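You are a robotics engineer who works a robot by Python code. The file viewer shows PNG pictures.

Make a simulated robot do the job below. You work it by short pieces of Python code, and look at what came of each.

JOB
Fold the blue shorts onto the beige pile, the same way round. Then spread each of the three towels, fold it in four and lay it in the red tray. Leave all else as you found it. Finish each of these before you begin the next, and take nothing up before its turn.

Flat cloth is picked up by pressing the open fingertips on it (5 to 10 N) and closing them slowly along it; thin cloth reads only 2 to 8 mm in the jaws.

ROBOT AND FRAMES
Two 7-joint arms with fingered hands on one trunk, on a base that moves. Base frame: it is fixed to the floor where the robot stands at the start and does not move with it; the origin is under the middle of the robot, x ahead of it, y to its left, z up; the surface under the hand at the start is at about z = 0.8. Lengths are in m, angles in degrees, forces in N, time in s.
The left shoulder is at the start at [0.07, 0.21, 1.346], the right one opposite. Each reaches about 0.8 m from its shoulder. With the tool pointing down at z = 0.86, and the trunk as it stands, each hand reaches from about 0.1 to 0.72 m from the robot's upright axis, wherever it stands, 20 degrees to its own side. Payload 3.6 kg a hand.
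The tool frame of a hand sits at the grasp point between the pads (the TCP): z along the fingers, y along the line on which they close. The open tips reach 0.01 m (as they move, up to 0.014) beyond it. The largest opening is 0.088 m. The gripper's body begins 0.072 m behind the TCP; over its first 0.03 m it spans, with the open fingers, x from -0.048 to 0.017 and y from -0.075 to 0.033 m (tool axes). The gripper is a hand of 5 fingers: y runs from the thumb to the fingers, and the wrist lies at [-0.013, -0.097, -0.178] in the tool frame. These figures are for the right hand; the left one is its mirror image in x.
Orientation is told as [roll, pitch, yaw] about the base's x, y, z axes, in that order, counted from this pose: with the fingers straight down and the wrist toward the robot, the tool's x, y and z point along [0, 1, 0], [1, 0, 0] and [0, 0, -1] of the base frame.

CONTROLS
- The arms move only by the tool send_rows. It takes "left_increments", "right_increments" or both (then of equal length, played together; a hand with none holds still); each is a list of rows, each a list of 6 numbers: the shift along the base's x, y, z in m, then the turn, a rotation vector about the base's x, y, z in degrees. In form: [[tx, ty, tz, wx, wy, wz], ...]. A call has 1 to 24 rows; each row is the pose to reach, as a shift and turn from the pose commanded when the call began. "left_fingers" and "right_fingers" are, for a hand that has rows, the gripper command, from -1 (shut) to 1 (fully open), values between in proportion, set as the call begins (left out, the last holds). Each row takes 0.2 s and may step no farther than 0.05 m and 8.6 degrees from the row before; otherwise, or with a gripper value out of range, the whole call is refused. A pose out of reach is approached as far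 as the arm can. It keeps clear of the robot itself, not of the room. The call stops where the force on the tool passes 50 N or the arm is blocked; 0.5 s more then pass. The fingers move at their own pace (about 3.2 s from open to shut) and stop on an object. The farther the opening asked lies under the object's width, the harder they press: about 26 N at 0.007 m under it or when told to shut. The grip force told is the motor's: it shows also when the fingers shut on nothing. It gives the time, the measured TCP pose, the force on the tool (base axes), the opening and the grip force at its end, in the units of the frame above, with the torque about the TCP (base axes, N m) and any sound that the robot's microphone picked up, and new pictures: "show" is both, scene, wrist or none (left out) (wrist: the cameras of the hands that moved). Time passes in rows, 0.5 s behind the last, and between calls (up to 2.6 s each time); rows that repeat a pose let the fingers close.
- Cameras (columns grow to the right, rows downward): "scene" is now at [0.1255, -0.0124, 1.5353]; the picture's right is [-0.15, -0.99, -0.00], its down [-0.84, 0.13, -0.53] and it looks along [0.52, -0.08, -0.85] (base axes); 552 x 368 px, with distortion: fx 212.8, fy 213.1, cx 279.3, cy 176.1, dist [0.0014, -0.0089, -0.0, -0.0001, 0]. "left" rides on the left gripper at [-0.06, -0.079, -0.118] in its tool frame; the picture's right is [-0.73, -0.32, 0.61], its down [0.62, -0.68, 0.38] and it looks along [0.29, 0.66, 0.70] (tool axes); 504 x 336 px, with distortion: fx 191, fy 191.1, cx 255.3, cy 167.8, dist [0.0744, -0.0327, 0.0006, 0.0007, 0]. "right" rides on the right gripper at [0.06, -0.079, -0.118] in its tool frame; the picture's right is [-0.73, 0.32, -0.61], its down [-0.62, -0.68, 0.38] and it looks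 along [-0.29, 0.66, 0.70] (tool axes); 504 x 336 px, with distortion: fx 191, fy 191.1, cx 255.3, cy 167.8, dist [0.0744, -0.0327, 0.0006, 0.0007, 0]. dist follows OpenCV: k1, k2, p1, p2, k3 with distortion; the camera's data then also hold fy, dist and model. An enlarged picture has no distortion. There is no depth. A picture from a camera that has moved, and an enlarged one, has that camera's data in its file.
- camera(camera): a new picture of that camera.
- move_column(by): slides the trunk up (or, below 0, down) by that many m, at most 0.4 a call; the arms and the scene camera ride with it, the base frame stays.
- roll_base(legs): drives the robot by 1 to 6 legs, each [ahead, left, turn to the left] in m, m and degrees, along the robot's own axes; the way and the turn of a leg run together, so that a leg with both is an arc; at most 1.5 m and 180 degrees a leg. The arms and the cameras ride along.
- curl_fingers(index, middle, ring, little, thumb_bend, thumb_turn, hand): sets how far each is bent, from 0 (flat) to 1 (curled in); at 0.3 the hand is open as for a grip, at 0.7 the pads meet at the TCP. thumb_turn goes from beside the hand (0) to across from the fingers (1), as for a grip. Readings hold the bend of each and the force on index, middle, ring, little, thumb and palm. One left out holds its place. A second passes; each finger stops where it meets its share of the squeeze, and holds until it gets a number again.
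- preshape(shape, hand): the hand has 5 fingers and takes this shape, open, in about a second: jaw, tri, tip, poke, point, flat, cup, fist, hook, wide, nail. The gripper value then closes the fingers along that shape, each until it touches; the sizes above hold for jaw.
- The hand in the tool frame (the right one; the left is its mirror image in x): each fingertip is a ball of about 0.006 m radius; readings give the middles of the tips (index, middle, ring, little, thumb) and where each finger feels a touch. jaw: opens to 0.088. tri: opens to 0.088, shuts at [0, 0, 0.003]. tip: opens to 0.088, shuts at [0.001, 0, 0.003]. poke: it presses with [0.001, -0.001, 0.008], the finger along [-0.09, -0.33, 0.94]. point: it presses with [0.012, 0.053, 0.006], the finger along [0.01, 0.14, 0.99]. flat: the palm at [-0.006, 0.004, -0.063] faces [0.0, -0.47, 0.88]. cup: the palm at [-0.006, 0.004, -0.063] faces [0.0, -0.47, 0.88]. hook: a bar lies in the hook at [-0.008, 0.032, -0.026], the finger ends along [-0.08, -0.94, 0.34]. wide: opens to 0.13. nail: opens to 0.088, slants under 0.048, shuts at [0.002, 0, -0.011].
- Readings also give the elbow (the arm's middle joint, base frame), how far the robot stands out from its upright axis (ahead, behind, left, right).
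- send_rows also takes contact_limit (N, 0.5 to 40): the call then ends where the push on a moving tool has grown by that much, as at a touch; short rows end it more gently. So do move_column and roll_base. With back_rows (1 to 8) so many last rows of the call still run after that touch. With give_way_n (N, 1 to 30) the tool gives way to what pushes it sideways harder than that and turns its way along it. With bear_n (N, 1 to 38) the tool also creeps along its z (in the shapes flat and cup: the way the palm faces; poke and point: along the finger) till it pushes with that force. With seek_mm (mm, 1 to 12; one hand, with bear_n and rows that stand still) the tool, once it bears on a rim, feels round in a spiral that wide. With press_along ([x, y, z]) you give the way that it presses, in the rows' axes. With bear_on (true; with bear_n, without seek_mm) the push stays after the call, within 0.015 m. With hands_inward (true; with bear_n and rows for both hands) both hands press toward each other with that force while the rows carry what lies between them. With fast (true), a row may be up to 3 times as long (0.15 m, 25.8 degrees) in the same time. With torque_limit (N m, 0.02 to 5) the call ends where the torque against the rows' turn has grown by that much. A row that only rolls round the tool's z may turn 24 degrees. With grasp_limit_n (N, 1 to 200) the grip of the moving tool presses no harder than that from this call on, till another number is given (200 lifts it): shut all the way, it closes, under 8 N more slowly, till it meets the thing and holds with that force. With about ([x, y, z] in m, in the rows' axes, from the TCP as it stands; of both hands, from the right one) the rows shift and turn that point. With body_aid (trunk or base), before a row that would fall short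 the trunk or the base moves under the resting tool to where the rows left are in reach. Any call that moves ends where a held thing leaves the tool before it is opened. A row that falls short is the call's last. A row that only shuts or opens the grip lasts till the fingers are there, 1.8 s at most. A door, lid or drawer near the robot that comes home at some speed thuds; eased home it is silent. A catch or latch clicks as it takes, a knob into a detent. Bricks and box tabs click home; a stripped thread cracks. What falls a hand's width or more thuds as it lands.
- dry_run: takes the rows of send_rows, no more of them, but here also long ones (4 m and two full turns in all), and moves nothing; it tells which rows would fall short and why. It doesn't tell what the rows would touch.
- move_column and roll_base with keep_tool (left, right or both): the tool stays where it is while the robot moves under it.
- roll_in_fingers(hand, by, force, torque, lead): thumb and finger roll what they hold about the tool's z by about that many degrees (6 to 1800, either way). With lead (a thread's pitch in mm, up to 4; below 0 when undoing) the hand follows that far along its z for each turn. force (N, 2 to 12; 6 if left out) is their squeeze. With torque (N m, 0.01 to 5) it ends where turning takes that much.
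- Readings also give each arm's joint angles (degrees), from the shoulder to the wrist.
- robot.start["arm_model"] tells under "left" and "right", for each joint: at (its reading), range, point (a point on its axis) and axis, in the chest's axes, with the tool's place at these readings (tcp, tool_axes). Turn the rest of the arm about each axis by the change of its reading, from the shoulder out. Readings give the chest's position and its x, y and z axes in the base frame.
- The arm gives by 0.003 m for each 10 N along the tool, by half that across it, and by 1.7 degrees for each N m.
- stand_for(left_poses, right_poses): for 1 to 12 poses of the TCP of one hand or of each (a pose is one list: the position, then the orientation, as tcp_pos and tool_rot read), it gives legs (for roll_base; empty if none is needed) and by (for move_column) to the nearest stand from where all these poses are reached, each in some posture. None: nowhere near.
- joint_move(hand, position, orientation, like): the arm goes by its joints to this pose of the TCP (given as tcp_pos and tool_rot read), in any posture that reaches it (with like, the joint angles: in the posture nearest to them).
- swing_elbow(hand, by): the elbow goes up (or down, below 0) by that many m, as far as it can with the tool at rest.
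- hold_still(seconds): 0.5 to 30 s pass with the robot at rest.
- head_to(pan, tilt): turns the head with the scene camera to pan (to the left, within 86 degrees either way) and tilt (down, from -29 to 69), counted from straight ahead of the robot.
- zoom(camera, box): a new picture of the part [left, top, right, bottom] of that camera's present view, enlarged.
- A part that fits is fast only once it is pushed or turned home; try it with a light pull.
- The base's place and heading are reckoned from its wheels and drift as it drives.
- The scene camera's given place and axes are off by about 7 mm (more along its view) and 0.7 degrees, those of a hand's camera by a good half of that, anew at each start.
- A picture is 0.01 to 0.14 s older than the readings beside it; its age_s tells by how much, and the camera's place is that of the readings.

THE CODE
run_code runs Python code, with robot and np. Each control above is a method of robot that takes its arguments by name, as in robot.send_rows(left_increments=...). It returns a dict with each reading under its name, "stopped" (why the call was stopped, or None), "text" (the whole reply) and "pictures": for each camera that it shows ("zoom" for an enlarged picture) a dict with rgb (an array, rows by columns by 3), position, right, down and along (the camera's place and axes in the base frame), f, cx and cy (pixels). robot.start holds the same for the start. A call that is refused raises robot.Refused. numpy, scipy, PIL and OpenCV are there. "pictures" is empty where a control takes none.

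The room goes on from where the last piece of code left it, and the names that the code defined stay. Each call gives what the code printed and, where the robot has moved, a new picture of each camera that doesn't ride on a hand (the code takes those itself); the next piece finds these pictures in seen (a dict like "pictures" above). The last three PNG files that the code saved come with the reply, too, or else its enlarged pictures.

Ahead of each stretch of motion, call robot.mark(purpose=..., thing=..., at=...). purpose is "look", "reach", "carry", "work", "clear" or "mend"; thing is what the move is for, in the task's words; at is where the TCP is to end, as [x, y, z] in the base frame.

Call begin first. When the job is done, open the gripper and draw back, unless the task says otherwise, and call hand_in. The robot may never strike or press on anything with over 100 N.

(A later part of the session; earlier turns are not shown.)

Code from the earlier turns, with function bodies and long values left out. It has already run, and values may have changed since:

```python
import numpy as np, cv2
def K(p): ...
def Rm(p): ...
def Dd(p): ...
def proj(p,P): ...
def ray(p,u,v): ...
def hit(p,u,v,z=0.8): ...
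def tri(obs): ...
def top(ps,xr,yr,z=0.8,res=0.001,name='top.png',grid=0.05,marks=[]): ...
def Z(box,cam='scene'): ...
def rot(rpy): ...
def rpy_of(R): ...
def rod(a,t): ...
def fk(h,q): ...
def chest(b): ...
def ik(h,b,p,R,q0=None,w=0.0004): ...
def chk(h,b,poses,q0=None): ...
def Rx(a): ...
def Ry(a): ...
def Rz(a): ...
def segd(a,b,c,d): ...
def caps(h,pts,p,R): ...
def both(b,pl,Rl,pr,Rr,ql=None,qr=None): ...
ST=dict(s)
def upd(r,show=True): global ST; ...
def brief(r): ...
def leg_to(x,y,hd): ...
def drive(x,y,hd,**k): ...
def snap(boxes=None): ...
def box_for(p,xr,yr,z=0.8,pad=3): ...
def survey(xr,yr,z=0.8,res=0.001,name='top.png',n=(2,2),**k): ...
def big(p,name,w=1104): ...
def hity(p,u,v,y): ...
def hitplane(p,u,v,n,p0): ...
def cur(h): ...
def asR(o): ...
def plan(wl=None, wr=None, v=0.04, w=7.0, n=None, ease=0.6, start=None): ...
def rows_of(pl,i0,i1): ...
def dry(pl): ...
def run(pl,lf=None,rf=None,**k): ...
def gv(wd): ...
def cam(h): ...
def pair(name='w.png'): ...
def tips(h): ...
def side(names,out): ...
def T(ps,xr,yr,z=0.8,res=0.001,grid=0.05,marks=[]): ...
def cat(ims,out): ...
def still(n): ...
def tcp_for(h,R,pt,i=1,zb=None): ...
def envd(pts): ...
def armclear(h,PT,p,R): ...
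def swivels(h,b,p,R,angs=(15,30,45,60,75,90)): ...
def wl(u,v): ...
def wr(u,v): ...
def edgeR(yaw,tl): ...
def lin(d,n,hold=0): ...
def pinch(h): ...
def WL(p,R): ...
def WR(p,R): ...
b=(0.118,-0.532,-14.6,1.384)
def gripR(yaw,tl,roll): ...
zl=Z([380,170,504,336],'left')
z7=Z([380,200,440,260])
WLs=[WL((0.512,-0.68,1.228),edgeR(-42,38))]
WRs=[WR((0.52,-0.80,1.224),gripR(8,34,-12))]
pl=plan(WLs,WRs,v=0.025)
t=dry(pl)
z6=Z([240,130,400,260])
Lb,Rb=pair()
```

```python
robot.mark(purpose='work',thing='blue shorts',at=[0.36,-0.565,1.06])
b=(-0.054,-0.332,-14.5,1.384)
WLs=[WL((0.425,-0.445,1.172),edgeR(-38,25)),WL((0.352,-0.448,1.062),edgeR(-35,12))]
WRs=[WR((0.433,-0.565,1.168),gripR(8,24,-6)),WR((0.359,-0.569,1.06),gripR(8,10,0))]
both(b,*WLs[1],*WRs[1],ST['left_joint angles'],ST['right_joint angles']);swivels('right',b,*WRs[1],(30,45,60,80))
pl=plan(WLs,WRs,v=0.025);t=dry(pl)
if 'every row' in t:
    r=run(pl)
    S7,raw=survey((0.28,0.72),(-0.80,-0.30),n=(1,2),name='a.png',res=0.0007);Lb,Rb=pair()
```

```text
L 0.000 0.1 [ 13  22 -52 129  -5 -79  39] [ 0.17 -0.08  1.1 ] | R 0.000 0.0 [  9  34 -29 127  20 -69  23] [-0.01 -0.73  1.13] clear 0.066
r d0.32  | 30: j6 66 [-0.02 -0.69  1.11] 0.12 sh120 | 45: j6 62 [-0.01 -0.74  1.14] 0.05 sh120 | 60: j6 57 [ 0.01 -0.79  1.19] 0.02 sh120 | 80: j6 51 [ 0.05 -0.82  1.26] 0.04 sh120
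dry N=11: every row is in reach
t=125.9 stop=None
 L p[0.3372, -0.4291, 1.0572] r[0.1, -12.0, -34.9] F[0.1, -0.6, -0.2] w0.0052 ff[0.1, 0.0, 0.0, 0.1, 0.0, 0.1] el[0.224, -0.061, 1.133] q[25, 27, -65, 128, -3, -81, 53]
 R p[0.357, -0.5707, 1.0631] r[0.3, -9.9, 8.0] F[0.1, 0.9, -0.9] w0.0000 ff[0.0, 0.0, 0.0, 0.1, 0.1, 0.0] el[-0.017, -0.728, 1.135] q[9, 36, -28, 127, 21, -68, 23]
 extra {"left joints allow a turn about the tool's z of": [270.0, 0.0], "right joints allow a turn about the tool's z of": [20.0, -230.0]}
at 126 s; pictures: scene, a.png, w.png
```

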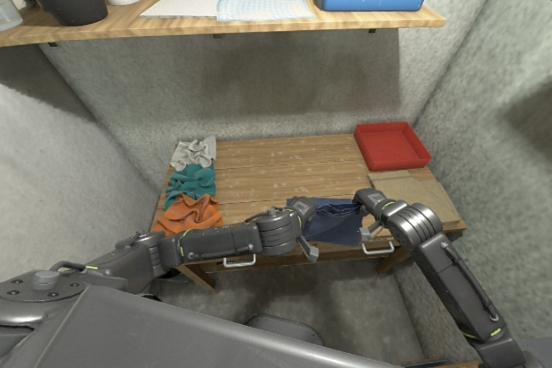

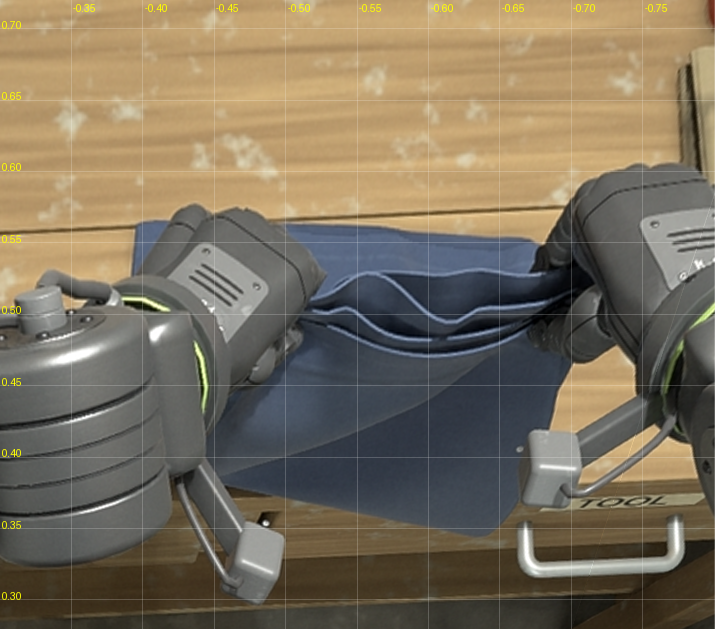

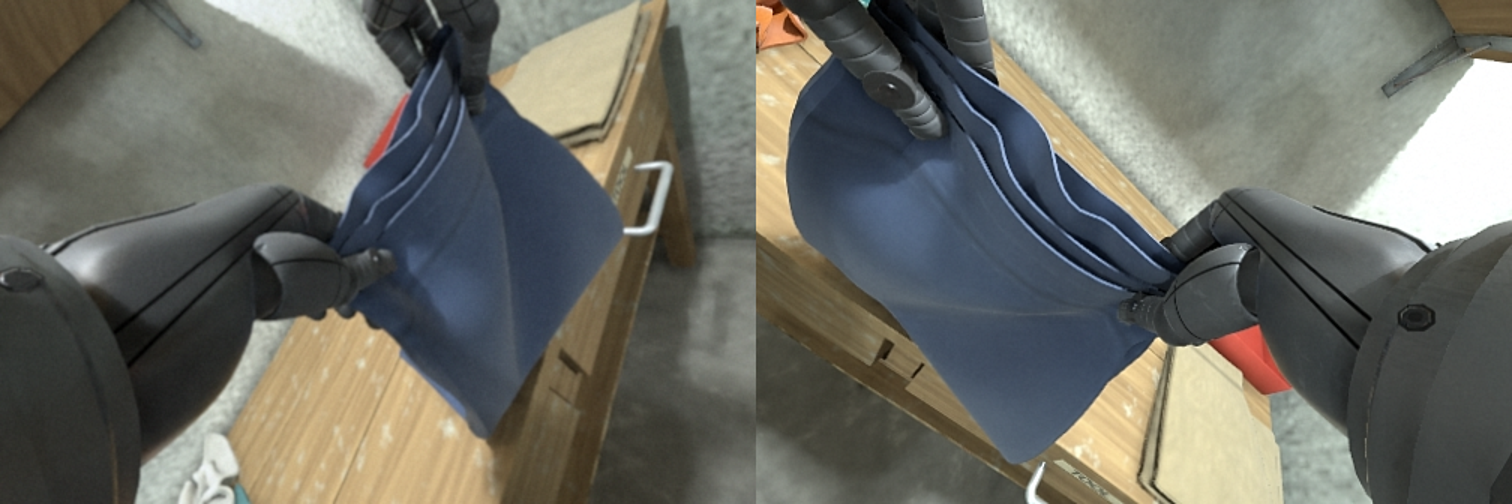

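```python
robot.mark(purpose='work',thing='blue shorts',at=[0.585,-0.55,0.825])
WLs=[WL((0.47,-0.438,0.945),edgeR(-32,4))];WRs=[WR((0.472,-0.559,0.943),gripR(8,4,0))]
pl=plan(WLs,WRs,v=0.028);t=dry(pl)
b=(-0.054,-0.332,-14.5,1.26)
WLe=[WL((0.585,-0.428,0.826),edgeR(-28,-6))];WRe=[WR((0.585,-0.549,0.826),gripR(6,-6,0))]
both(b,*WLs[0],*WRs[0],ST['left_joint angles'],ST['right_joint angles']);both(b,*WLe[0],*WRe[0],ST['left_joint angles'],ST['right_joint angles'])
if 'every row' in t:
    r=run(pl)
    r=upd(robot.move_column(by=-0.125,keep_tool='both'));print(r['chest position'])
    pl=plan(WLe,WRe,v=0.025);t=dry(pl)
    if 'every row' in t: r=run(pl)
    S7,raw=survey((0.28,0.72),(-0.80,-0.30),n=(1,2),name='a.png',res=0.0007);Lb,Rb=pair()
```

```text
dry N=7: every row is in reach
L 0.000 0.0 [ 37  27 -55 110  20 -77  43] [ 0.28 -0.08  1.05] | R 0.000 0.0 [ 31  20 -34 100  25 -74  16] [ 0.11 -0.69  1.02] clear 0.049
L 0.000 0.0 [ 45  14 -52  61  29 -57  25] [ 0.3  -0.16  1.06] | R 0.000 0.1 [ 55  -6 -32  23  25 -46  -3] [ 0.23 -0.58  1.11] clear 0.028
t=127.9 stop=None
 L p[0.4535, -0.4186, 0.9435] r[-0.2, -4.2, -32.2] F[-0.1, -0.2, -0.4] w0.0052 ff[0.0, 0.0, 0.1, 0.0, 0.0, 0.0] el[0.25, -0.081, 1.145] q[32, 25, -62, 94, 10, -57, 47]
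 R p[0.4705, -0.5591, 0.9463] r[-0.5, -4.1, 8.2] F[-0.3, 0.1, -0.8] w0.0000 ff[0.1, 0.0, 0.0, 0.0, 0.0, 0.1] el[0.079, -0.665, 1.124] q[24, 19, -38, 85, 20, -53, 13]
 extra {"left joints allow a turn about the tool's z of": [130.0, -50.0], "right joints allow a turn about the tool's z of": [70.0, -90.0]}
t=130.3 stop=None
 L p[0.454, -0.4185, 0.944] r[-0.2, -4.2, -32.2] F[-0.3, -0.5, 0.0] w0.0052 ff[0.0, 0.0, 0.0, 0.0, 0.0, 0.1] el[0.284, -0.074, 1.053] q[40, 27, -57, 110, 20, -76, 45]
 R p[0.4709, -0.5592, 0.9466] r[-0.5, -4.2, 8.2] F[-0.1, 0.2, 0.0] w0.0000 ff[0.0, 0.0, 0.0, 0.0, 0.0, 0.1] el[0.104, -0.687, 1.023] q[31, 22, -34, 101, 25, -74, 16]
[-0.0503, -0.3287, 1.2596]
dry N=8: every row is in reach
t=133.3 stop=None
 L p[0.5676, -0.4095, 0.828] r[-0.2, 6.2, -27.8] F[-0.4, 0.0, 0.8] w0.0052 ff[0.0, 0.0, 0.0, 0.1, 0.0, 0.0] el[0.304, -0.15, 1.065] q[47, 14, -57, 61, 31, -56, 28]
 R p[0.5847, -0.5498, 0.8281] r[0.3, 6.2, 5.7] F[-1.0, 0.6, -0.1] w0.0000 ff[0.0, 0.0, 0.0, 0.1, 0.0, 0.1] el[0.227, -0.579, 1.106] q[55, -4, -37, 26, 30, -46, -2]
 extra {"left joints allow a turn about the tool's z of": [50.0, -50.0], "right joints allow a turn about the tool's z of": [30.0, 0.0]}
at 133 s; pictures: scene, a.png, w.png
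```

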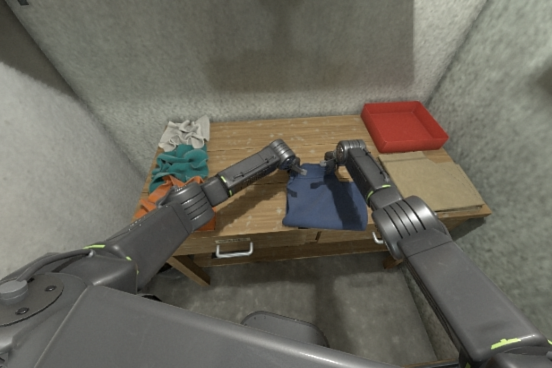

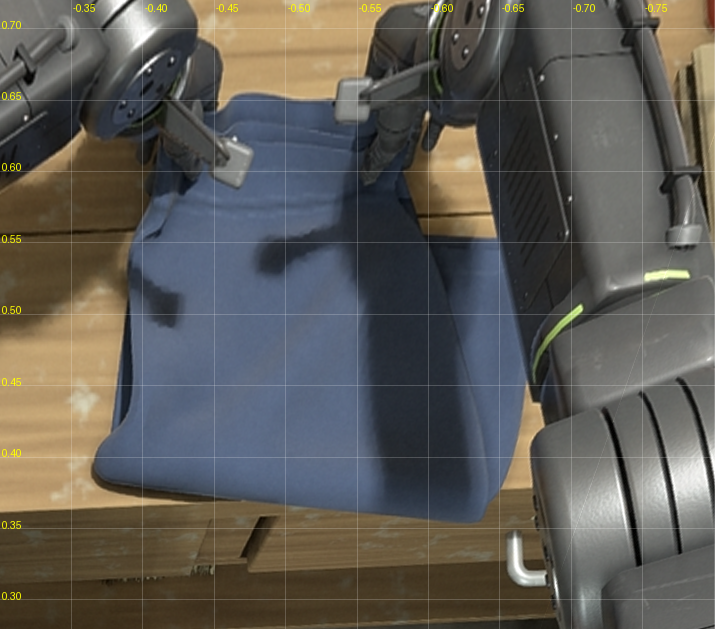

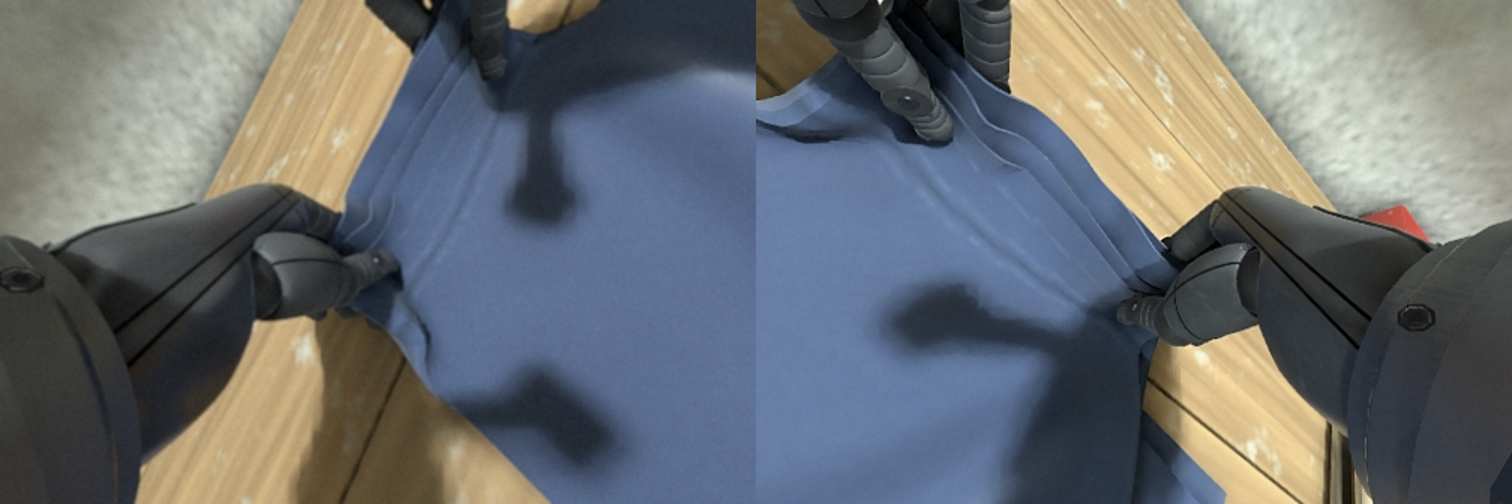

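```python
robot.mark(purpose='clear',thing='blue shorts',at=[0.60,-0.55,0.87])
pL,RL_=cur('left');pR,RR_=cur('right')
pl=plan([(pL+[0.004,0,0],RL_),(pL+[0.02,0,0.002],edgeR(-28,0))],[(pR+[0.004,0,0],RR_),(pR+[0.02,0,0.002],edgeR(6,2))],n=7)
t=dry(pl)
if 'every row' in t:
    r=run(pl,lf=gv(0.045),rf=gv(0.045))
    Lb,Rb=pair('w0.png')
    pl=plan([(pL+[0.024,0,0.04],edgeR(-26,4)),((0.50,-0.385,0.90),edgeR(-18,18)),((0.40,-0.39,0.875),edgeR(-12,36))],
            [(pR+[0.024,0,0.04],edgeR(6,6)),((0.50,-0.59,0.90),edgeR(3,18)),((0.385,-0.59,0.875),edgeR(0,36))],v=0.03)
    t=dry(pl)
    if 'every row' in t:
        robot.mark(purpose='reach',thing='blue shorts',at=[0.385,-0.59,0.875])
        r=run(pl,lf=gv(0.085),rf=gv(0.085))
    S7,raw=survey((0.28,0.72),(-0.80,-0.30),n=(1,2),name='a.png',res=0.0007);Lb,Rb=pair()
```

```text
dry N=7: every row is in reach
t=136.1 stop=None
 L p[0.587, -0.4105, 0.8297] r[0.5, 0.1, -28.0] F[-0.3, -0.1, 0.1] w0.0168 ff[0.1, 0.0, 0.0, 0.1, 0.0, 0.1] el[0.303, -0.148, 1.062] q[46, 14, -56, 60, 27, -50, 29]
 R p[0.6042, -0.5492, 0.8299] r[0.0, -1.9, 6.4] F[0.0, 0.3, 0.7] w0.0448 ff[0.0, 0.1, 0.0, 0.0, 0.1, 0.0] el[0.224, -0.59, 1.102] q[56, -1, -50, 27, 39, -36, 2]
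 extra {"left joints allow a turn about the tool's z of": [50.0, -60.0], "right joints allow a turn about the tool's z of": [30.0, 0.0]}
dry N=11: every row is in reach
t=139.7 stop=None
 L p[0.3996, -0.3902, 0.8753] r[0.0, -36.1, -12.4] F[0.8, 0.1, 0.0] w0.0824 ff[0.1, 0.1, 0.1, 0.0, 0.0, 0.1] el[0.151, -0.054, 0.976] q[9, 25, -62, 110, -51, -68, 80]
 R p[0.3847, -0.5897, 0.8752] r[0.0, -36.3, -0.1] F[-0.6, 0.9, 1.4] w0.0812 ff[0.0, 0.0, 0.1, 0.0, 0.0, 0.1] el[-0.074, -0.7, 0.993] q[-5, 33, -30, 112, -28, -27, 57]
 extra {"left joints allow a turn about the tool's z of": [140.0, -50.0], "right joints allow a turn about the tool's z of": [60.0, -270.0]}
at 140 s; pictures: scene, w0.png, a.png, w.png
```

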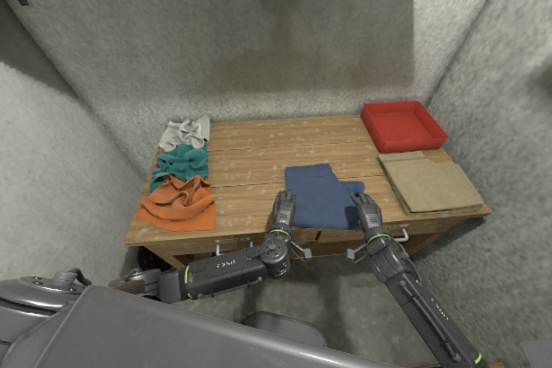

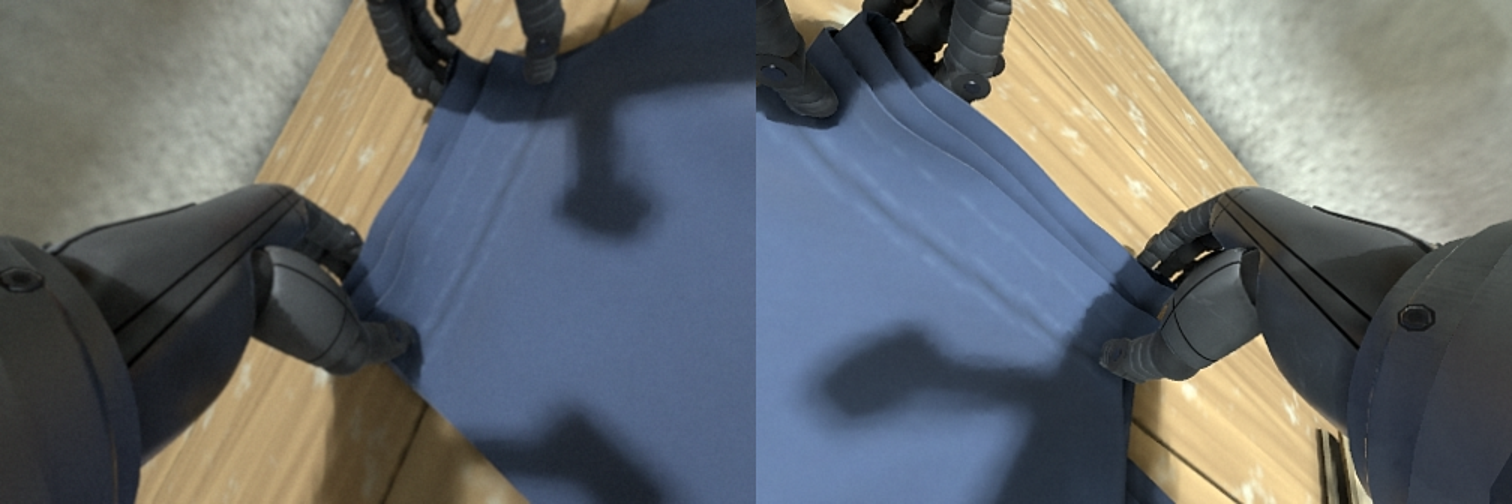

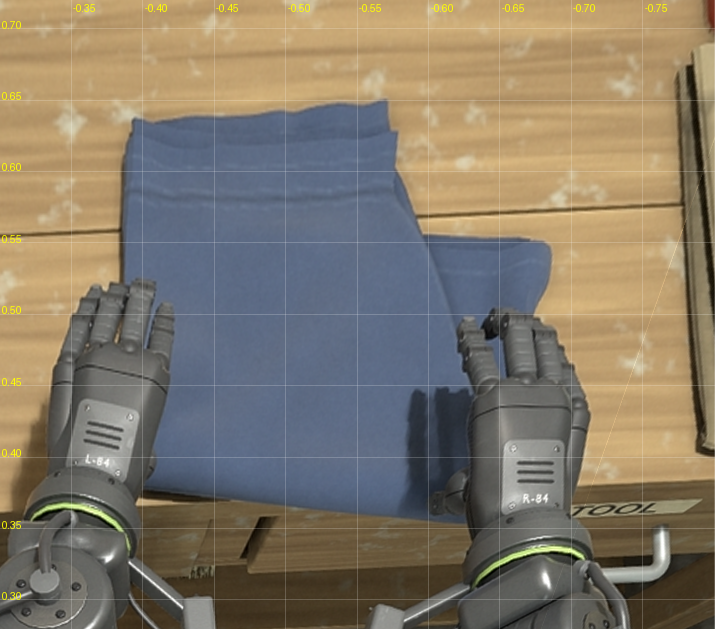

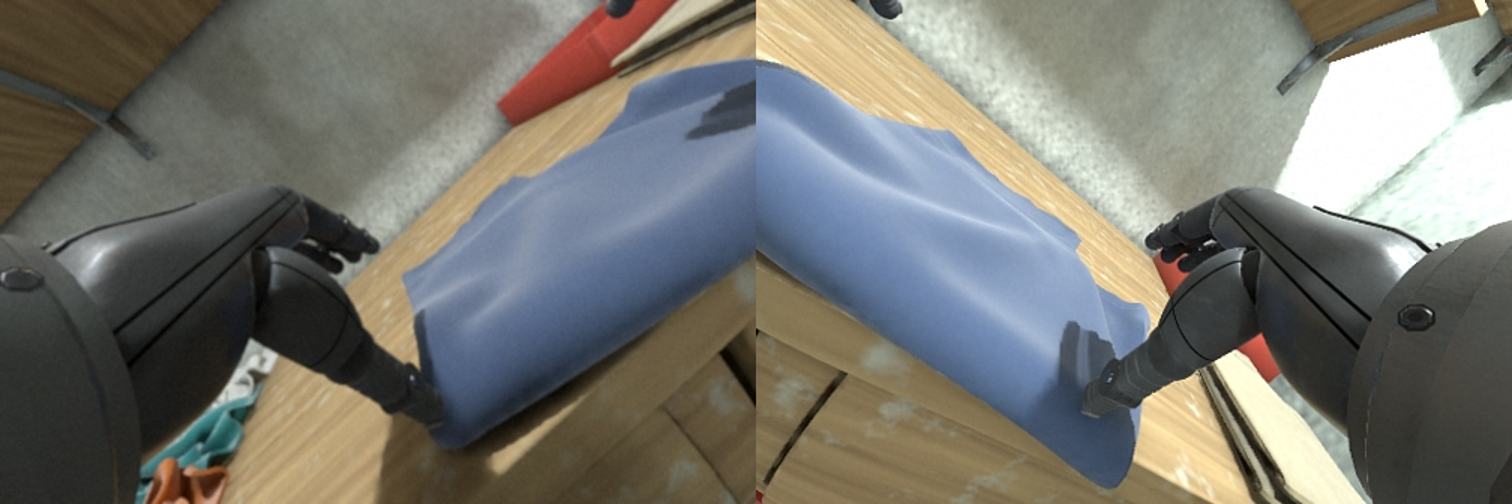

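```python
RL_=edgeR(-12,40);RR_=edgeR(0,40)
pl=plan([((0.384,-0.40,0.84),RL_),((0.384,-0.405,0.788),RL_)],[((0.372,-0.59,0.84),RR_),((0.372,-0.588,0.788),RR_)],v=0.02)
t=dry(pl)
robot.mark(purpose='reach',thing='blue shorts',at=[0.372,-0.588,0.785])
if 'every row' in t:
    r=run(pl)
    print(tips('left'),tips('right'))
    r=upd(robot.send_rows(left_increments=still(4),right_increments=still(4),bear_n=3.5,press_along=[0,0,-1]))
    print(tips('left'),tips('right'))
    Lb,Rb=pair()
```

```text
dry N=6: every row is in reach
t=142.3 stop=None
 L p[0.3847, -0.4048, 0.7882] r[0.0, -40.0, -11.9] F[0.7, 1.1, 1.6] w0.0852 ff[0.0, 0.0, 0.1, 0.0, 0.0, 0.0] el[0.134, -0.087, 0.964] q[8, 18, -66, 88, -68, -63, 100]
 R p[0.372, -0.5877, 0.7884] r[-0.1, -39.7, 0.1] F[0.4, 1.4, 2.2] w0.0812 ff[0.0, 0.0, 0.1, 0.0, 0.1, 0.0] el[-0.093, -0.594, 0.96] q[-13, 12, -13, 92, -49, 0, 57]
 extra {"left joints allow a turn about the tool's z of": [140.0, -60.0], "right joints allow a turn about the tool's z of": [20.0, -260.0]}
[[ 0.4216 -0.4169  0.8166]
 [ 0.4256 -0.4038  0.8177]
 [ 0.4262 -0.389   0.8194]
 [ 0.4173 -0.3745  0.8307]
 [ 0.3489 -0.397   0.755 ]] [[ 0.4111 -0.5828  0.8175]
 [ 0.4109 -0.5968  0.8175]
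 [ 0.4106 -0.6108  0.8185]
 [ 0.3973 -0.6232  0.8297]
 [ 0.3355 -0.5881  0.7555]]
t=143.4 stop=None
 L p[0.3848, -0.4045, 0.7873] r[0.0, -40.0, -11.9] F[0.8, 0.5, 2.2] w0.0836 ff[0.0, 0.0, 0.1, 0.0, 0.0, 0.0] el[0.134, -0.087, 0.964] q[8, 18, -66, 88, -68, -63, 100]
 R p[0.3717, -0.588, 0.7879] r[-0.1, -39.7, 0.1] F[0.1, 1.2, 2.4] w0.0808 ff[0.0, 0.1, 0.1, 0.1, 0.0, 0.0] el[-0.094, -0.593, 0.959] q[-13, 12, -13, 92, -49, 1, 57]
 extra {'left_mean force': [0.92, 0.58, 2.03], 'right_mean force': [0.29, 1.39, 2.19], "left joints allow a turn about the tool's z of": [140.0, -60.0], "right joints allow a turn about the tool's z of": [20.0, -260.0]}
[[ 0.421  -0.4169  0.817 ]
 [ 0.4257 -0.4035  0.8168]
 [ 0.4264 -0.3898  0.8184]
 [ 0.4174 -0.3742  0.8298]
 [ 0.349  -0.3967  0.7541]] [[ 0.4108 -0.5831  0.817 ]
 [ 0.4106 -0.5971  0.817 ]
 [ 0.4103 -0.6111  0.818 ]
 [ 0.397  -0.6235  0.8292]
 [ 0.3352 -0.5884  0.755 ]]
at 143 s; pictures: scene, w.png
```

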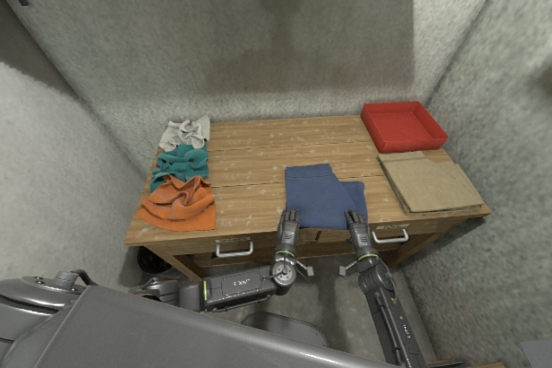

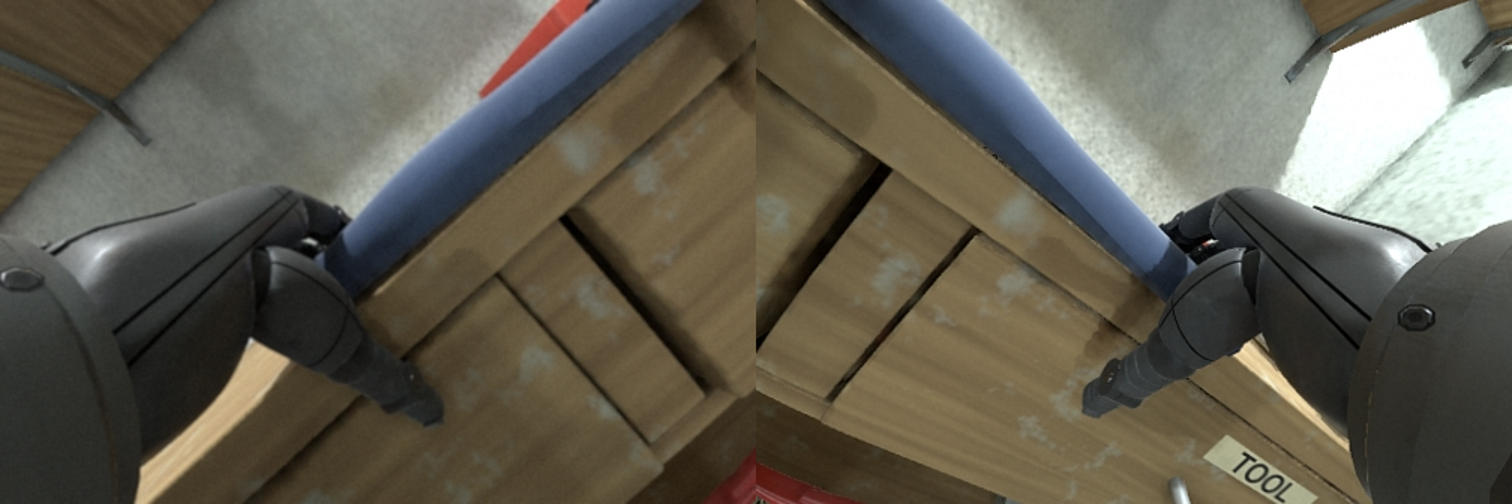

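```python
robot.mark(purpose='work',thing='blue shorts',at=[0.36,-0.588,0.785])
r=upd(robot.send_rows(left_increments=still(3)+lin((-0.038,0,0),5),right_increments=still(3)+lin((-0.013,0,0),5),bear_n=4.5,press_along=[0,0,-1]))
print(tips('left'),tips('right'))
S7,raw=survey((0.28,0.72),(-0.80,-0.30),z=0.81,n=(1,2),name='a.png',res=0.0007);Lb,Rb=pair()
```

```text
t=145.6 stop=None
 L p[0.3479, -0.4045, 0.7858] r[0.0, -40.2, -11.9] F[3.6, -0.2, 5.6] w0.0832 ff[0.0, 0.0, 0.0, 0.0, 0.0, 0.0] el[0.114, -0.083, 0.961] q[4, 18, -68, 90, -72, -66, 101]
 R p[0.3591, -0.588, 0.7855] r[-0.1, -39.8, 0.1] F[0.6, 1.2, 2.4] w0.0820 ff[0.0, 0.1, 0.0, 0.0, 0.1, 0.1] el[-0.104, -0.587, 0.961] q[-16, 11, -12, 93, -49, 2, 56]
 extra {"left joints allow a turn about the tool's z of": [250.0, -60.0], "right joints allow a turn about the tool's z of": [20.0, -260.0]}
[[ 0.383  -0.4167  0.8141]
 [ 0.3884 -0.4037  0.8144]
 [ 0.3894 -0.3897  0.817 ]
 [ 0.3804 -0.3741  0.8284]
 [ 0.3122 -0.3967  0.7525]] [[ 0.3979 -0.5831  0.8142]
 [ 0.3983 -0.5969  0.8147]
 [ 0.3976 -0.6111  0.8157]
 [ 0.3843 -0.6235  0.8268]
 [ 0.3227 -0.5884  0.7525]]
at 146 s; pictures: scene, a.png, w.png
```

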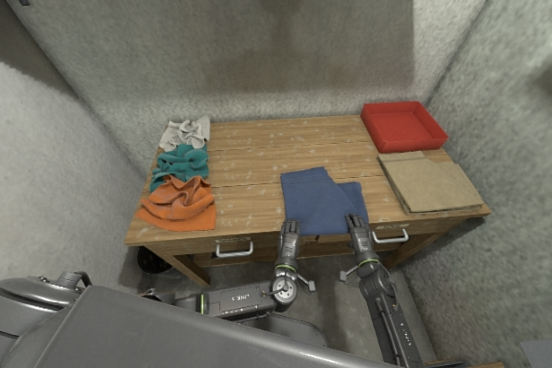

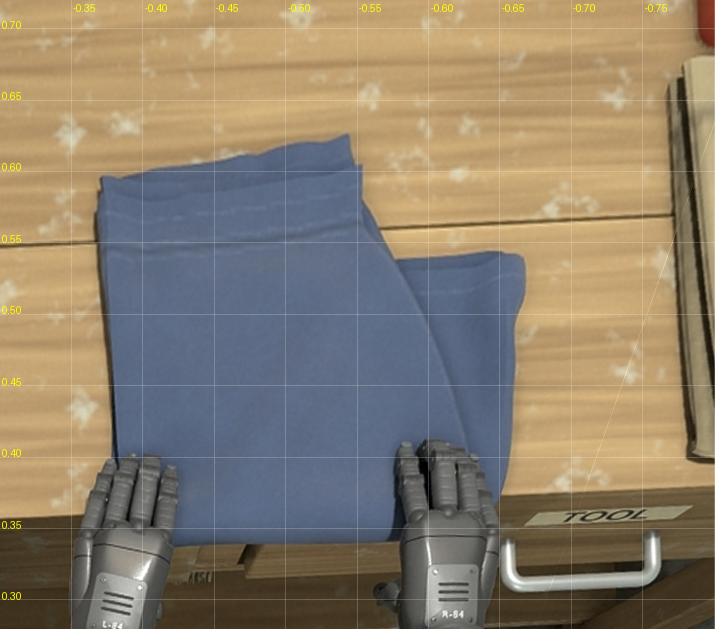

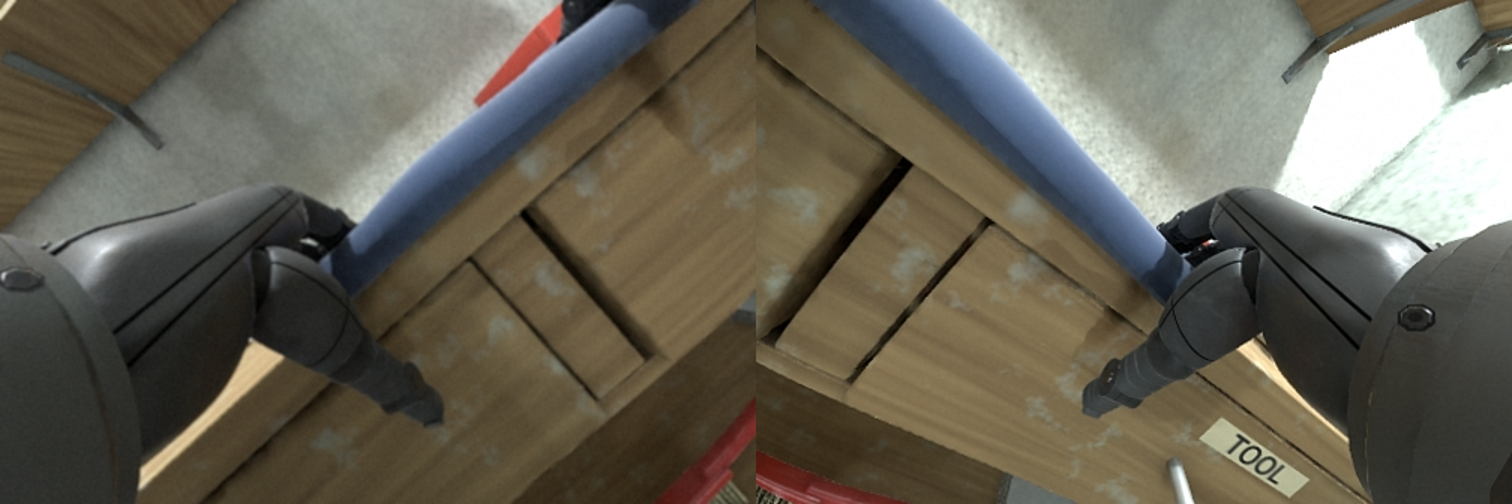

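```python
pL,RL_=cur('left');pR,RR_=cur('right')
r=upd(robot.send_rows(left_increments=lin((-0.009,0,-0.001),2),right_increments=lin((-0.006,0,-0.0015),2)),False)
robot.mark(purpose='reach',thing='blue shorts',at=[0.356,-0.588,0.808])
RLe=edgeR(-12,56);RRe=edgeR(0,56)
pl=plan([((0.342,-0.405,0.797),edgeR(-12,45)),((0.356,-0.407,0.803),RLe)],[((0.355,-0.588,0.797),edgeR(0,45)),((0.365,-0.588,0.803),RRe)],n=5)
t=dry(pl)
if 'every row' in t:
    r=run(pl,lf=gv(0.055),rf=gv(0.055))
    r=upd(robot.send_rows(left_increments=lin((-0.009,0.001,0.005),6,6),right_increments=lin((-0.009,0,0.005),6,6),left_fingers=-1,right_fingers=-1))
    print(ST['left_fingertips'],ST['right_fingertips'],r['left_finger_force'],r['right_finger_force'])
    Lb,Rb=pair()
```

```text
dry N=5: every row is in reach
t=149.1 stop=None
 L p[0.3557, -0.4066, 0.8013] r[0.1, -55.8, -12.0] F[1.2, 0.6, -0.2] w0.0556 ff[0.0, 0.0, 0.0, 0.1, 0.0, 0.1] el[0.1, -0.1, 0.956] q[2, 14, -66, 80, -94, -68, 115]
 R p[0.366, -0.5881, 0.8016] r[0.4, -56.0, -0.7] F[-1.1, 2.0, 1.1] w0.0552 ff[0.0, 0.0, 0.1, 0.0, 0.1, 0.0] el[-0.082, -0.515, 0.956] q[-15, -5, 5, 83, -42, 31, 36]
 extra {"left joints allow a turn about the tool's z of": [230.0, -60.0], "right joints allow a turn about the tool's z of": [10.0, -220.0]}
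t=152.1 stop=None
 L p[0.3462, -0.4064, 0.8098] r[0.2, -56.4, -12.1] F[3.3, -0.4, 9.1] w0.0012 ff[0.0, 0.0, 0.1, 0.0, 0.0, 0.0] el[0.095, -0.095, 0.956] q[1, 15, -66, 82, -95, -69, 113]
 R p[0.3552, -0.588, 0.8084] r[0.2, -56.3, -0.4] F[-2.1, 1.5, 6.0] w0.0000 ff[0.0, 0.1, 0.0, 0.1, 0.0, 0.2] el[-0.098, -0.528, 0.958] q[-17, -1, 1, 86, -35, 28, 32]
 extra {'left_mean force': [2.88, -0.47, 5.94], 'right_mean force': [-0.37, 2.41, 5.44], "left joints allow a turn about the tool's z of": [230.0, -60.0], "right joints allow a turn about the tool's z of": [20.0, -210.0]}
[[-0.0044, 0.0091, 0.0047], [0.0081, 0.0088, 0.0035], [0.0243, 0.0045, 0.0016], [0.0362, 0.0009, -0.01], [-0.0011, -0.0083, 0.0014]] [[0.0049, 0.0041, 0.004], [-0.0114, 0.0022, 0.004], [-0.0243, 0.0006, 0.0014], [-0.0356, -0.0003, -0.0108], [0.0005, -0.0127, 0.0018]] 26.3 26.1
at 152 s; pictures: scene, w.png
```

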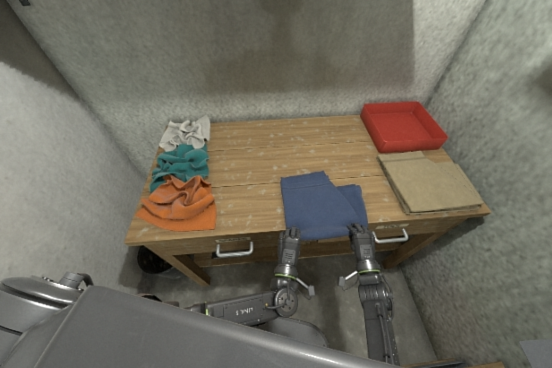

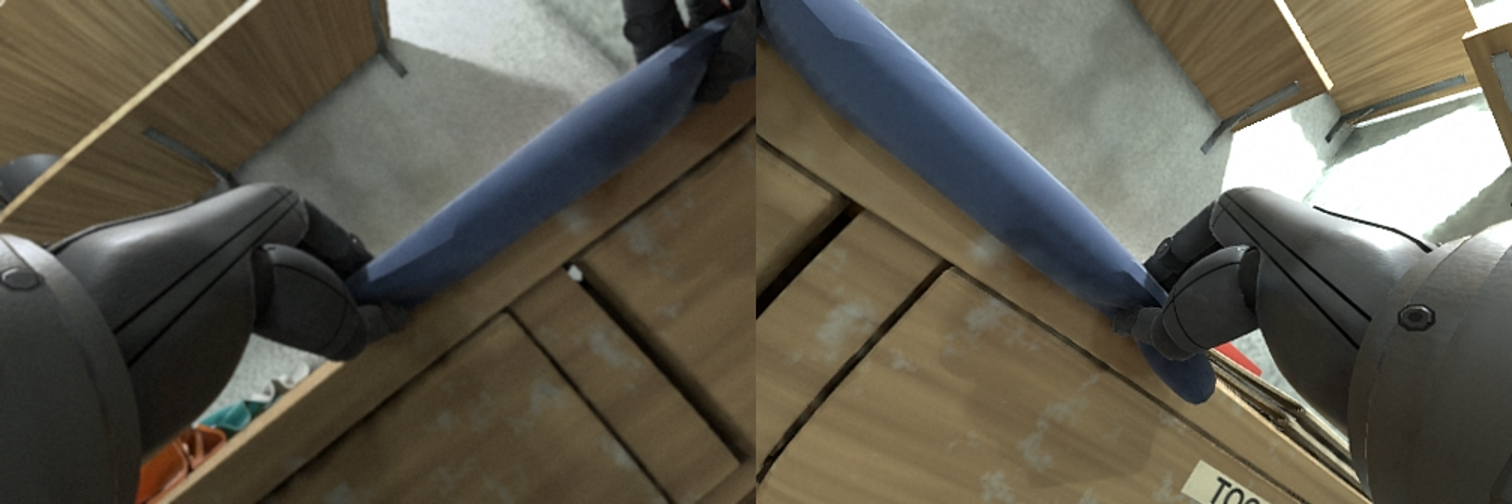

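```python
robot.mark(purpose='carry',thing='blue shorts',at=[0.56,-0.59,1.16])
offL=np.array([0.0,0.0,0.003]);offR=np.array([0.0,-0.004,0.003])
print(pinch('left'),pinch('right'))
WLs=[WL((0.352,-0.407,0.835),edgeR(-12,54)),WL((0.45,-0.408,0.95),edgeR(-20,40)),WL((0.545,-0.41,1.07),edgeR(-28,35)),WL((0.56,-0.412,1.16),edgeR(-32,38))]
WRs=[WR((0.359,-0.587,0.833),edgeR(0,54)),WR((0.455,-0.588,0.95),edgeR(-3,40)),WR((0.55,-0.59,1.07),edgeR(-6,35)),WR((0.565,-0.592,1.16),edgeR(-8,38))]
pl=plan(WLs,WRs,v=0.03);t=dry(pl)
if 'every row' in t:
    r=run(pl)
    print(ST['left_fingertips'],ST['right_fingertips'],r['left_finger_force'],r['right_finger_force'])
    big(Z([250,70,420,230]),'a.png',900);Lb,Rb=pair()
```

```text
[ 0.3486 -0.4069  0.8081] [ 0.3555 -0.588   0.8034]
dry N=17: every row is in reach
t=156.9 stop=None
 L p[0.5586, -0.4105, 1.1588] r[-0.2, -37.4, -31.9] F[2.0, -1.5, -2.2] w0.0000 ff[0.0, 0.0, 0.0, 0.1, 0.0, 0.0] el[0.315, -0.0631, 1.096] q[49, 30, -42, 114, 16, -64, 40]
 R p[0.5687, -0.5923, 1.1622] r[0.4, -37.6, -8.1] F[-0.3, 2.5, -0.8] w0.0000 ff[0.0, 0.1, 0.0, 0.0, 0.0, 0.0] el[0.167, -0.679, 1.071] q[46, 17, -30, 103, 4, -66, 31]
 extra {"left joints allow a turn about the tool's z of": [210.0, -20.0], "right joints allow a turn about the tool's z of": [50.0, -170.0]}
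[[-0.0044, 0.0091, 0.0047], [0.0086, 0.0073, 0.0025], [0.0232, 0.0036, 0.0003], [0.0371, 0.0012, -0.0096], [-0.0023, -0.0074, 0.002]] [[0.0052, 0.0032, 0.0046], [-0.0095, 0.0004, 0.0049], [-0.0239, -0.0022, 0.0003], [-0.0356, -0.0003, -0.0108], [0.0011, -0.0137, 0.0034]] 26.1 25.5
at 157 s; pictures: scene, a.png, w.png
```

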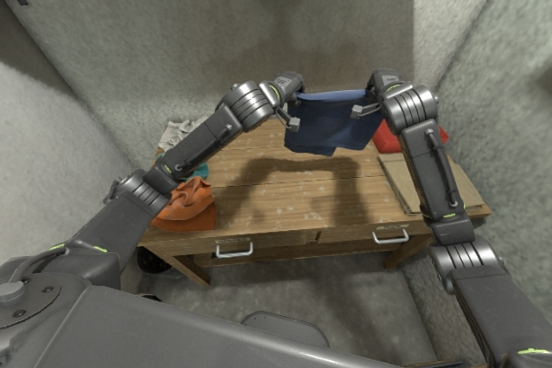

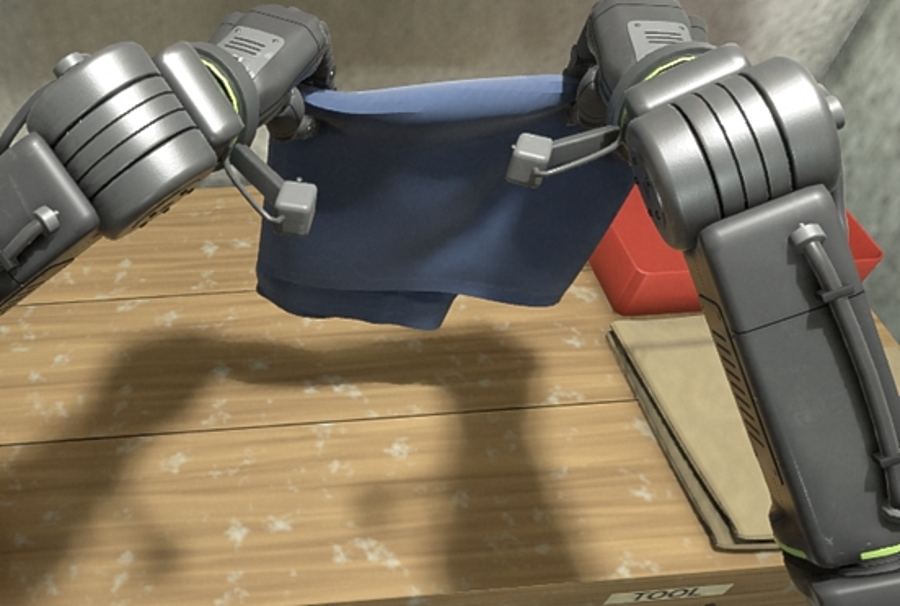

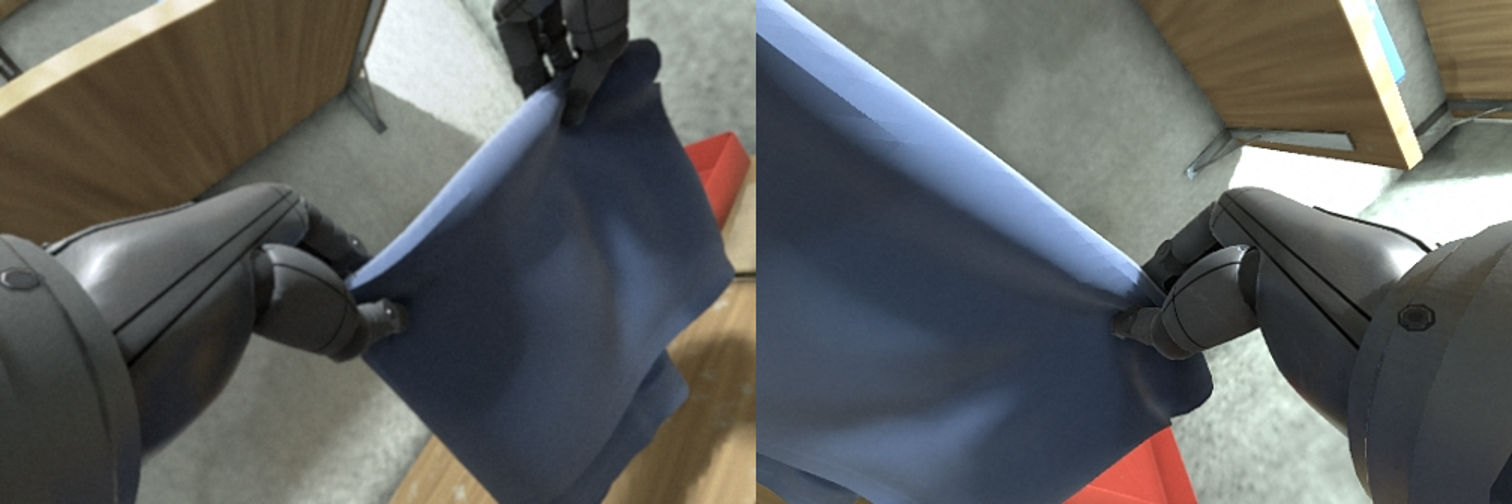

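```python
robot.mark(purpose='carry',thing='blue shorts',at=[0.72,-1.0,1.16])
r=drive(0.118,-0.53,-14.6)
b=(0.118,-0.532,-14.6,1.26)
def both_seq(b,WLs,WRs,sw=True):
    ql,qr=ST['left_joint angles'],ST['right_joint angles']
    for a,c in zip(WLs,WRs):
        ql,qr=both(b,*a,*c,ql,qr)
        if sw:swivels('right',b,*c,(30,45,60,80))
WLs=[WL((0.715,-0.815,1.16),edgeR(-45,38)),WL((0.625,-0.821,1.03),edgeR(-45,28)),WL((0.52,-0.825,0.92),edgeR(-45,18)),WL((0.425,-0.828,0.84),edgeR(-45,14))]
WRs=[WR((0.718,-0.995,1.16),edgeR(-12,38)),WR((0.628,-1.001,1.03),edgeR(-14,28)),WR((0.523,-1.005,0.92),edgeR(-18,16)),WR((0.428,-1.008,0.84),edgeR(-22,8))]
both_seq(b,WLs,WRs)
dry(plan(WLs,WRs,v=0.03))
```

```text
t=160.1 stop=None
 L p[0.7309, -0.6125, 1.1591] r[-0.2, -37.4, -32.2] F[1.2, -1.2, -2.0] w0.0000 ff[0.2, 0.0, 0.0, 0.0, 0.0, 0.1] el[0.49, -0.265, 1.096] q[49, 30, -42, 114, 16, -64, 40]
 R p[0.7399, -0.7944, 1.1627] r[0.4, -37.6, -8.4] F[-0.4, 1.9, -0.9] w0.0000 ff[0.1, 0.1, 0.0, 0.0, 0.0, 0.0] el[0.338, -0.88, 1.071] q[46, 17, -30, 103, 4, -66, 31]
 base [0.1208, -0.526, -14.6] [0.68, 0.27, 0.42, 0.35] [0.1231, -0.5277, 1.2599]
L 0.000 0.0 [ 60   4 -52  86  13 -53  35] [ 0.51 -0.42  1.12] | R 0.000 0.0 [ 44  36 -19  93  27 -52  19] [ 0.28 -0.97  1.1 ] clear 0.095
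r d0.45  | 30: j6 49 [ 0.29 -0.95  1.08] 0.08 wallR2 | 45: j6 44 [ 0.27 -0.99  1.11] 0.08 wallR2 | 60: j6 39 [ 0.26 -1.02  1.15] 0.07 wallR0 | 80: j6 32 [ 0.25 -1.04  1.22] 0.04 wallR0
L 0.000 0.0 [ 46   3 -60  93   3 -60  42] [ 0.46 -0.42  1.06] | R 0.000 0.0 [ 20  43 -12 105  25 -51  24] [ 0.19 -0.98  1.05] clear 0.084
r d0.41  | 30: j6 51 [ 0.2  -0.93  1.02] 0.07 wallR2 | 45: j6 46 [ 0.19 -0.98  1.05] 0.07 wallR2 | 60: j6 40 [ 0.18 -1.01  1.09] 0.07 wallR0 | 80: j6 34 [ 0.18 -1.04  1.16] 0.04 wallR0
L 0.000 0.0 [ 34  -1 -70  93  -7 -65  48] [ 0.41 -0.42  1.01] | R 0.000 0.0 [ -3  46  -4 111  23 -50  28] [ 0.1  -0.97  1.04] clear 0.071
r d0.39  | 30: j6 53 [ 0.12 -0.89  0.99] 0.03 sh090 | 45: j6 48 [ 0.1  -0.94  1.02] 0.05 sh090 | 60: j6 43 [ 0.09 -0.98  1.06] 0.07 wallR2 | 80: j6 36 [ 0.1  -1.03  1.12] 0.06 wallR0
L 0.000 0.0 [ 23  -4 -78  88 -19 -65  57] [ 0.35 -0.43  0.98] | R 0.000 0.0 [-22  44   3 112  21 -45  30] [ 0.03 -0.95  1.05] clear 0.064
r d0.38  | 30: j6 51 [ 0.06 -0.84  0.98] -0.00 sh090 | 45: j6 45 [ 0.03 -0.89  1.  ] 0.02 sh090 | 60: j6 40 [ 0.03 -0.94  1.04] 0.05 sh120 | 80: j6 34 [ 0.04 -1.    1.1 ] 0.04 sh120
dry N=25: every row is in reach
at 160 s; pictures: scene
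```

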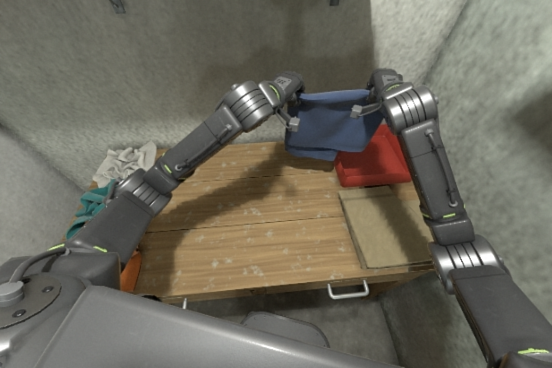

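```python
r=upd(robot.move_column(by=0.04),False)
b=(0.121,-0.526,-14.6,1.30)
WLs=[WL((0.725,-0.74,1.18),edgeR(-40,38)),WL((0.712,-0.812,1.15),edgeR(-45,36))]
WRs=[WR((0.73,-0.92,1.18),edgeR(-10,38)),WR((0.715,-0.992,1.15),edgeR(-10,36))]
pl=plan(WLs,WRs,v=0.028);t=dry(pl)
both_seq(b,WLs[1:]+[WL((0.427,-0.828,0.836),edgeR(-42,12))],WRs[1:]+[WR((0.43,-1.008,0.836),edgeR(-18,0))])
if 'every row' in t:
    r=run(pl)
    big(Z([310,80,470,240]),'a.png',900);Lb,Rb=pair()
```

```text
dry N=9: every row is in reach
L 0.000 0.0 [ 56   4 -54  84  10 -50  37] [ 0.5  -0.41  1.14] | R 0.000 0.0 [ 40  38 -20  91  29 -46  18] [ 0.26 -0.97  1.13] clear 0.099
r d0.46  | 30: j6 45 [ 0.28 -0.94  1.1 ] 0.08 wallR2 | 45: j6 39 [ 0.26 -0.98  1.13] 0.08 wallR2 | 60: j6 34 [ 0.25 -1.01  1.17] 0.08 wallR0 | 80: j6 27 [ 0.25 -1.03  1.24] 0.05 wallR0
L 0.000 0.0 [ 21  -8 -78  77 -22 -60  61] [ 0.34 -0.44  1.02] | R 0.000 0.0 [-14  50  -8 102  30 -43  26] [ 0.06 -0.97  1.1 ] clear 0.071
r d0.42  | 30: j6 54 [ 0.08 -0.85  1.01] 0.04 sh090 | 45: j6 48 [ 0.06 -0.89  1.04] 0.06 sh090 | 60: j6 42 [ 0.06 -0.94  1.07] 0.05 sh120 | 80: j6 34 [ 0.07 -0.99  1.12] 0.05 sh120
t=166.3 stop=None
 L p[0.7104, -0.8123, 1.153] r[0.0, -36.0, -45.0] F[1.7, -2.3, -2.2] w0.0000 ff[0.0, 0.0, 0.1, 0.1, 0.1, 0.0] el[0.495, -0.411, 1.142] q[56, 4, -54, 85, 10, -50, 37]
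 R p[0.7152, -0.9938, 1.1551] r[0.2, -36.4, -9.8] F[-0.1, 3.6, 0.1] w0.0000 ff[0.0, 0.0, 0.1, 0.0, 0.1, 0.0] el[0.26, -0.969, 1.126] q[39, 38, -19, 92, 30, -46, 17]
 extra {"left joints allow a turn about the tool's z of": [40.0, -50.0], "right joints allow a turn about the tool's z of": [100.0, -100.0]}
at 167 s; pictures: scene, a.png, w.png
```

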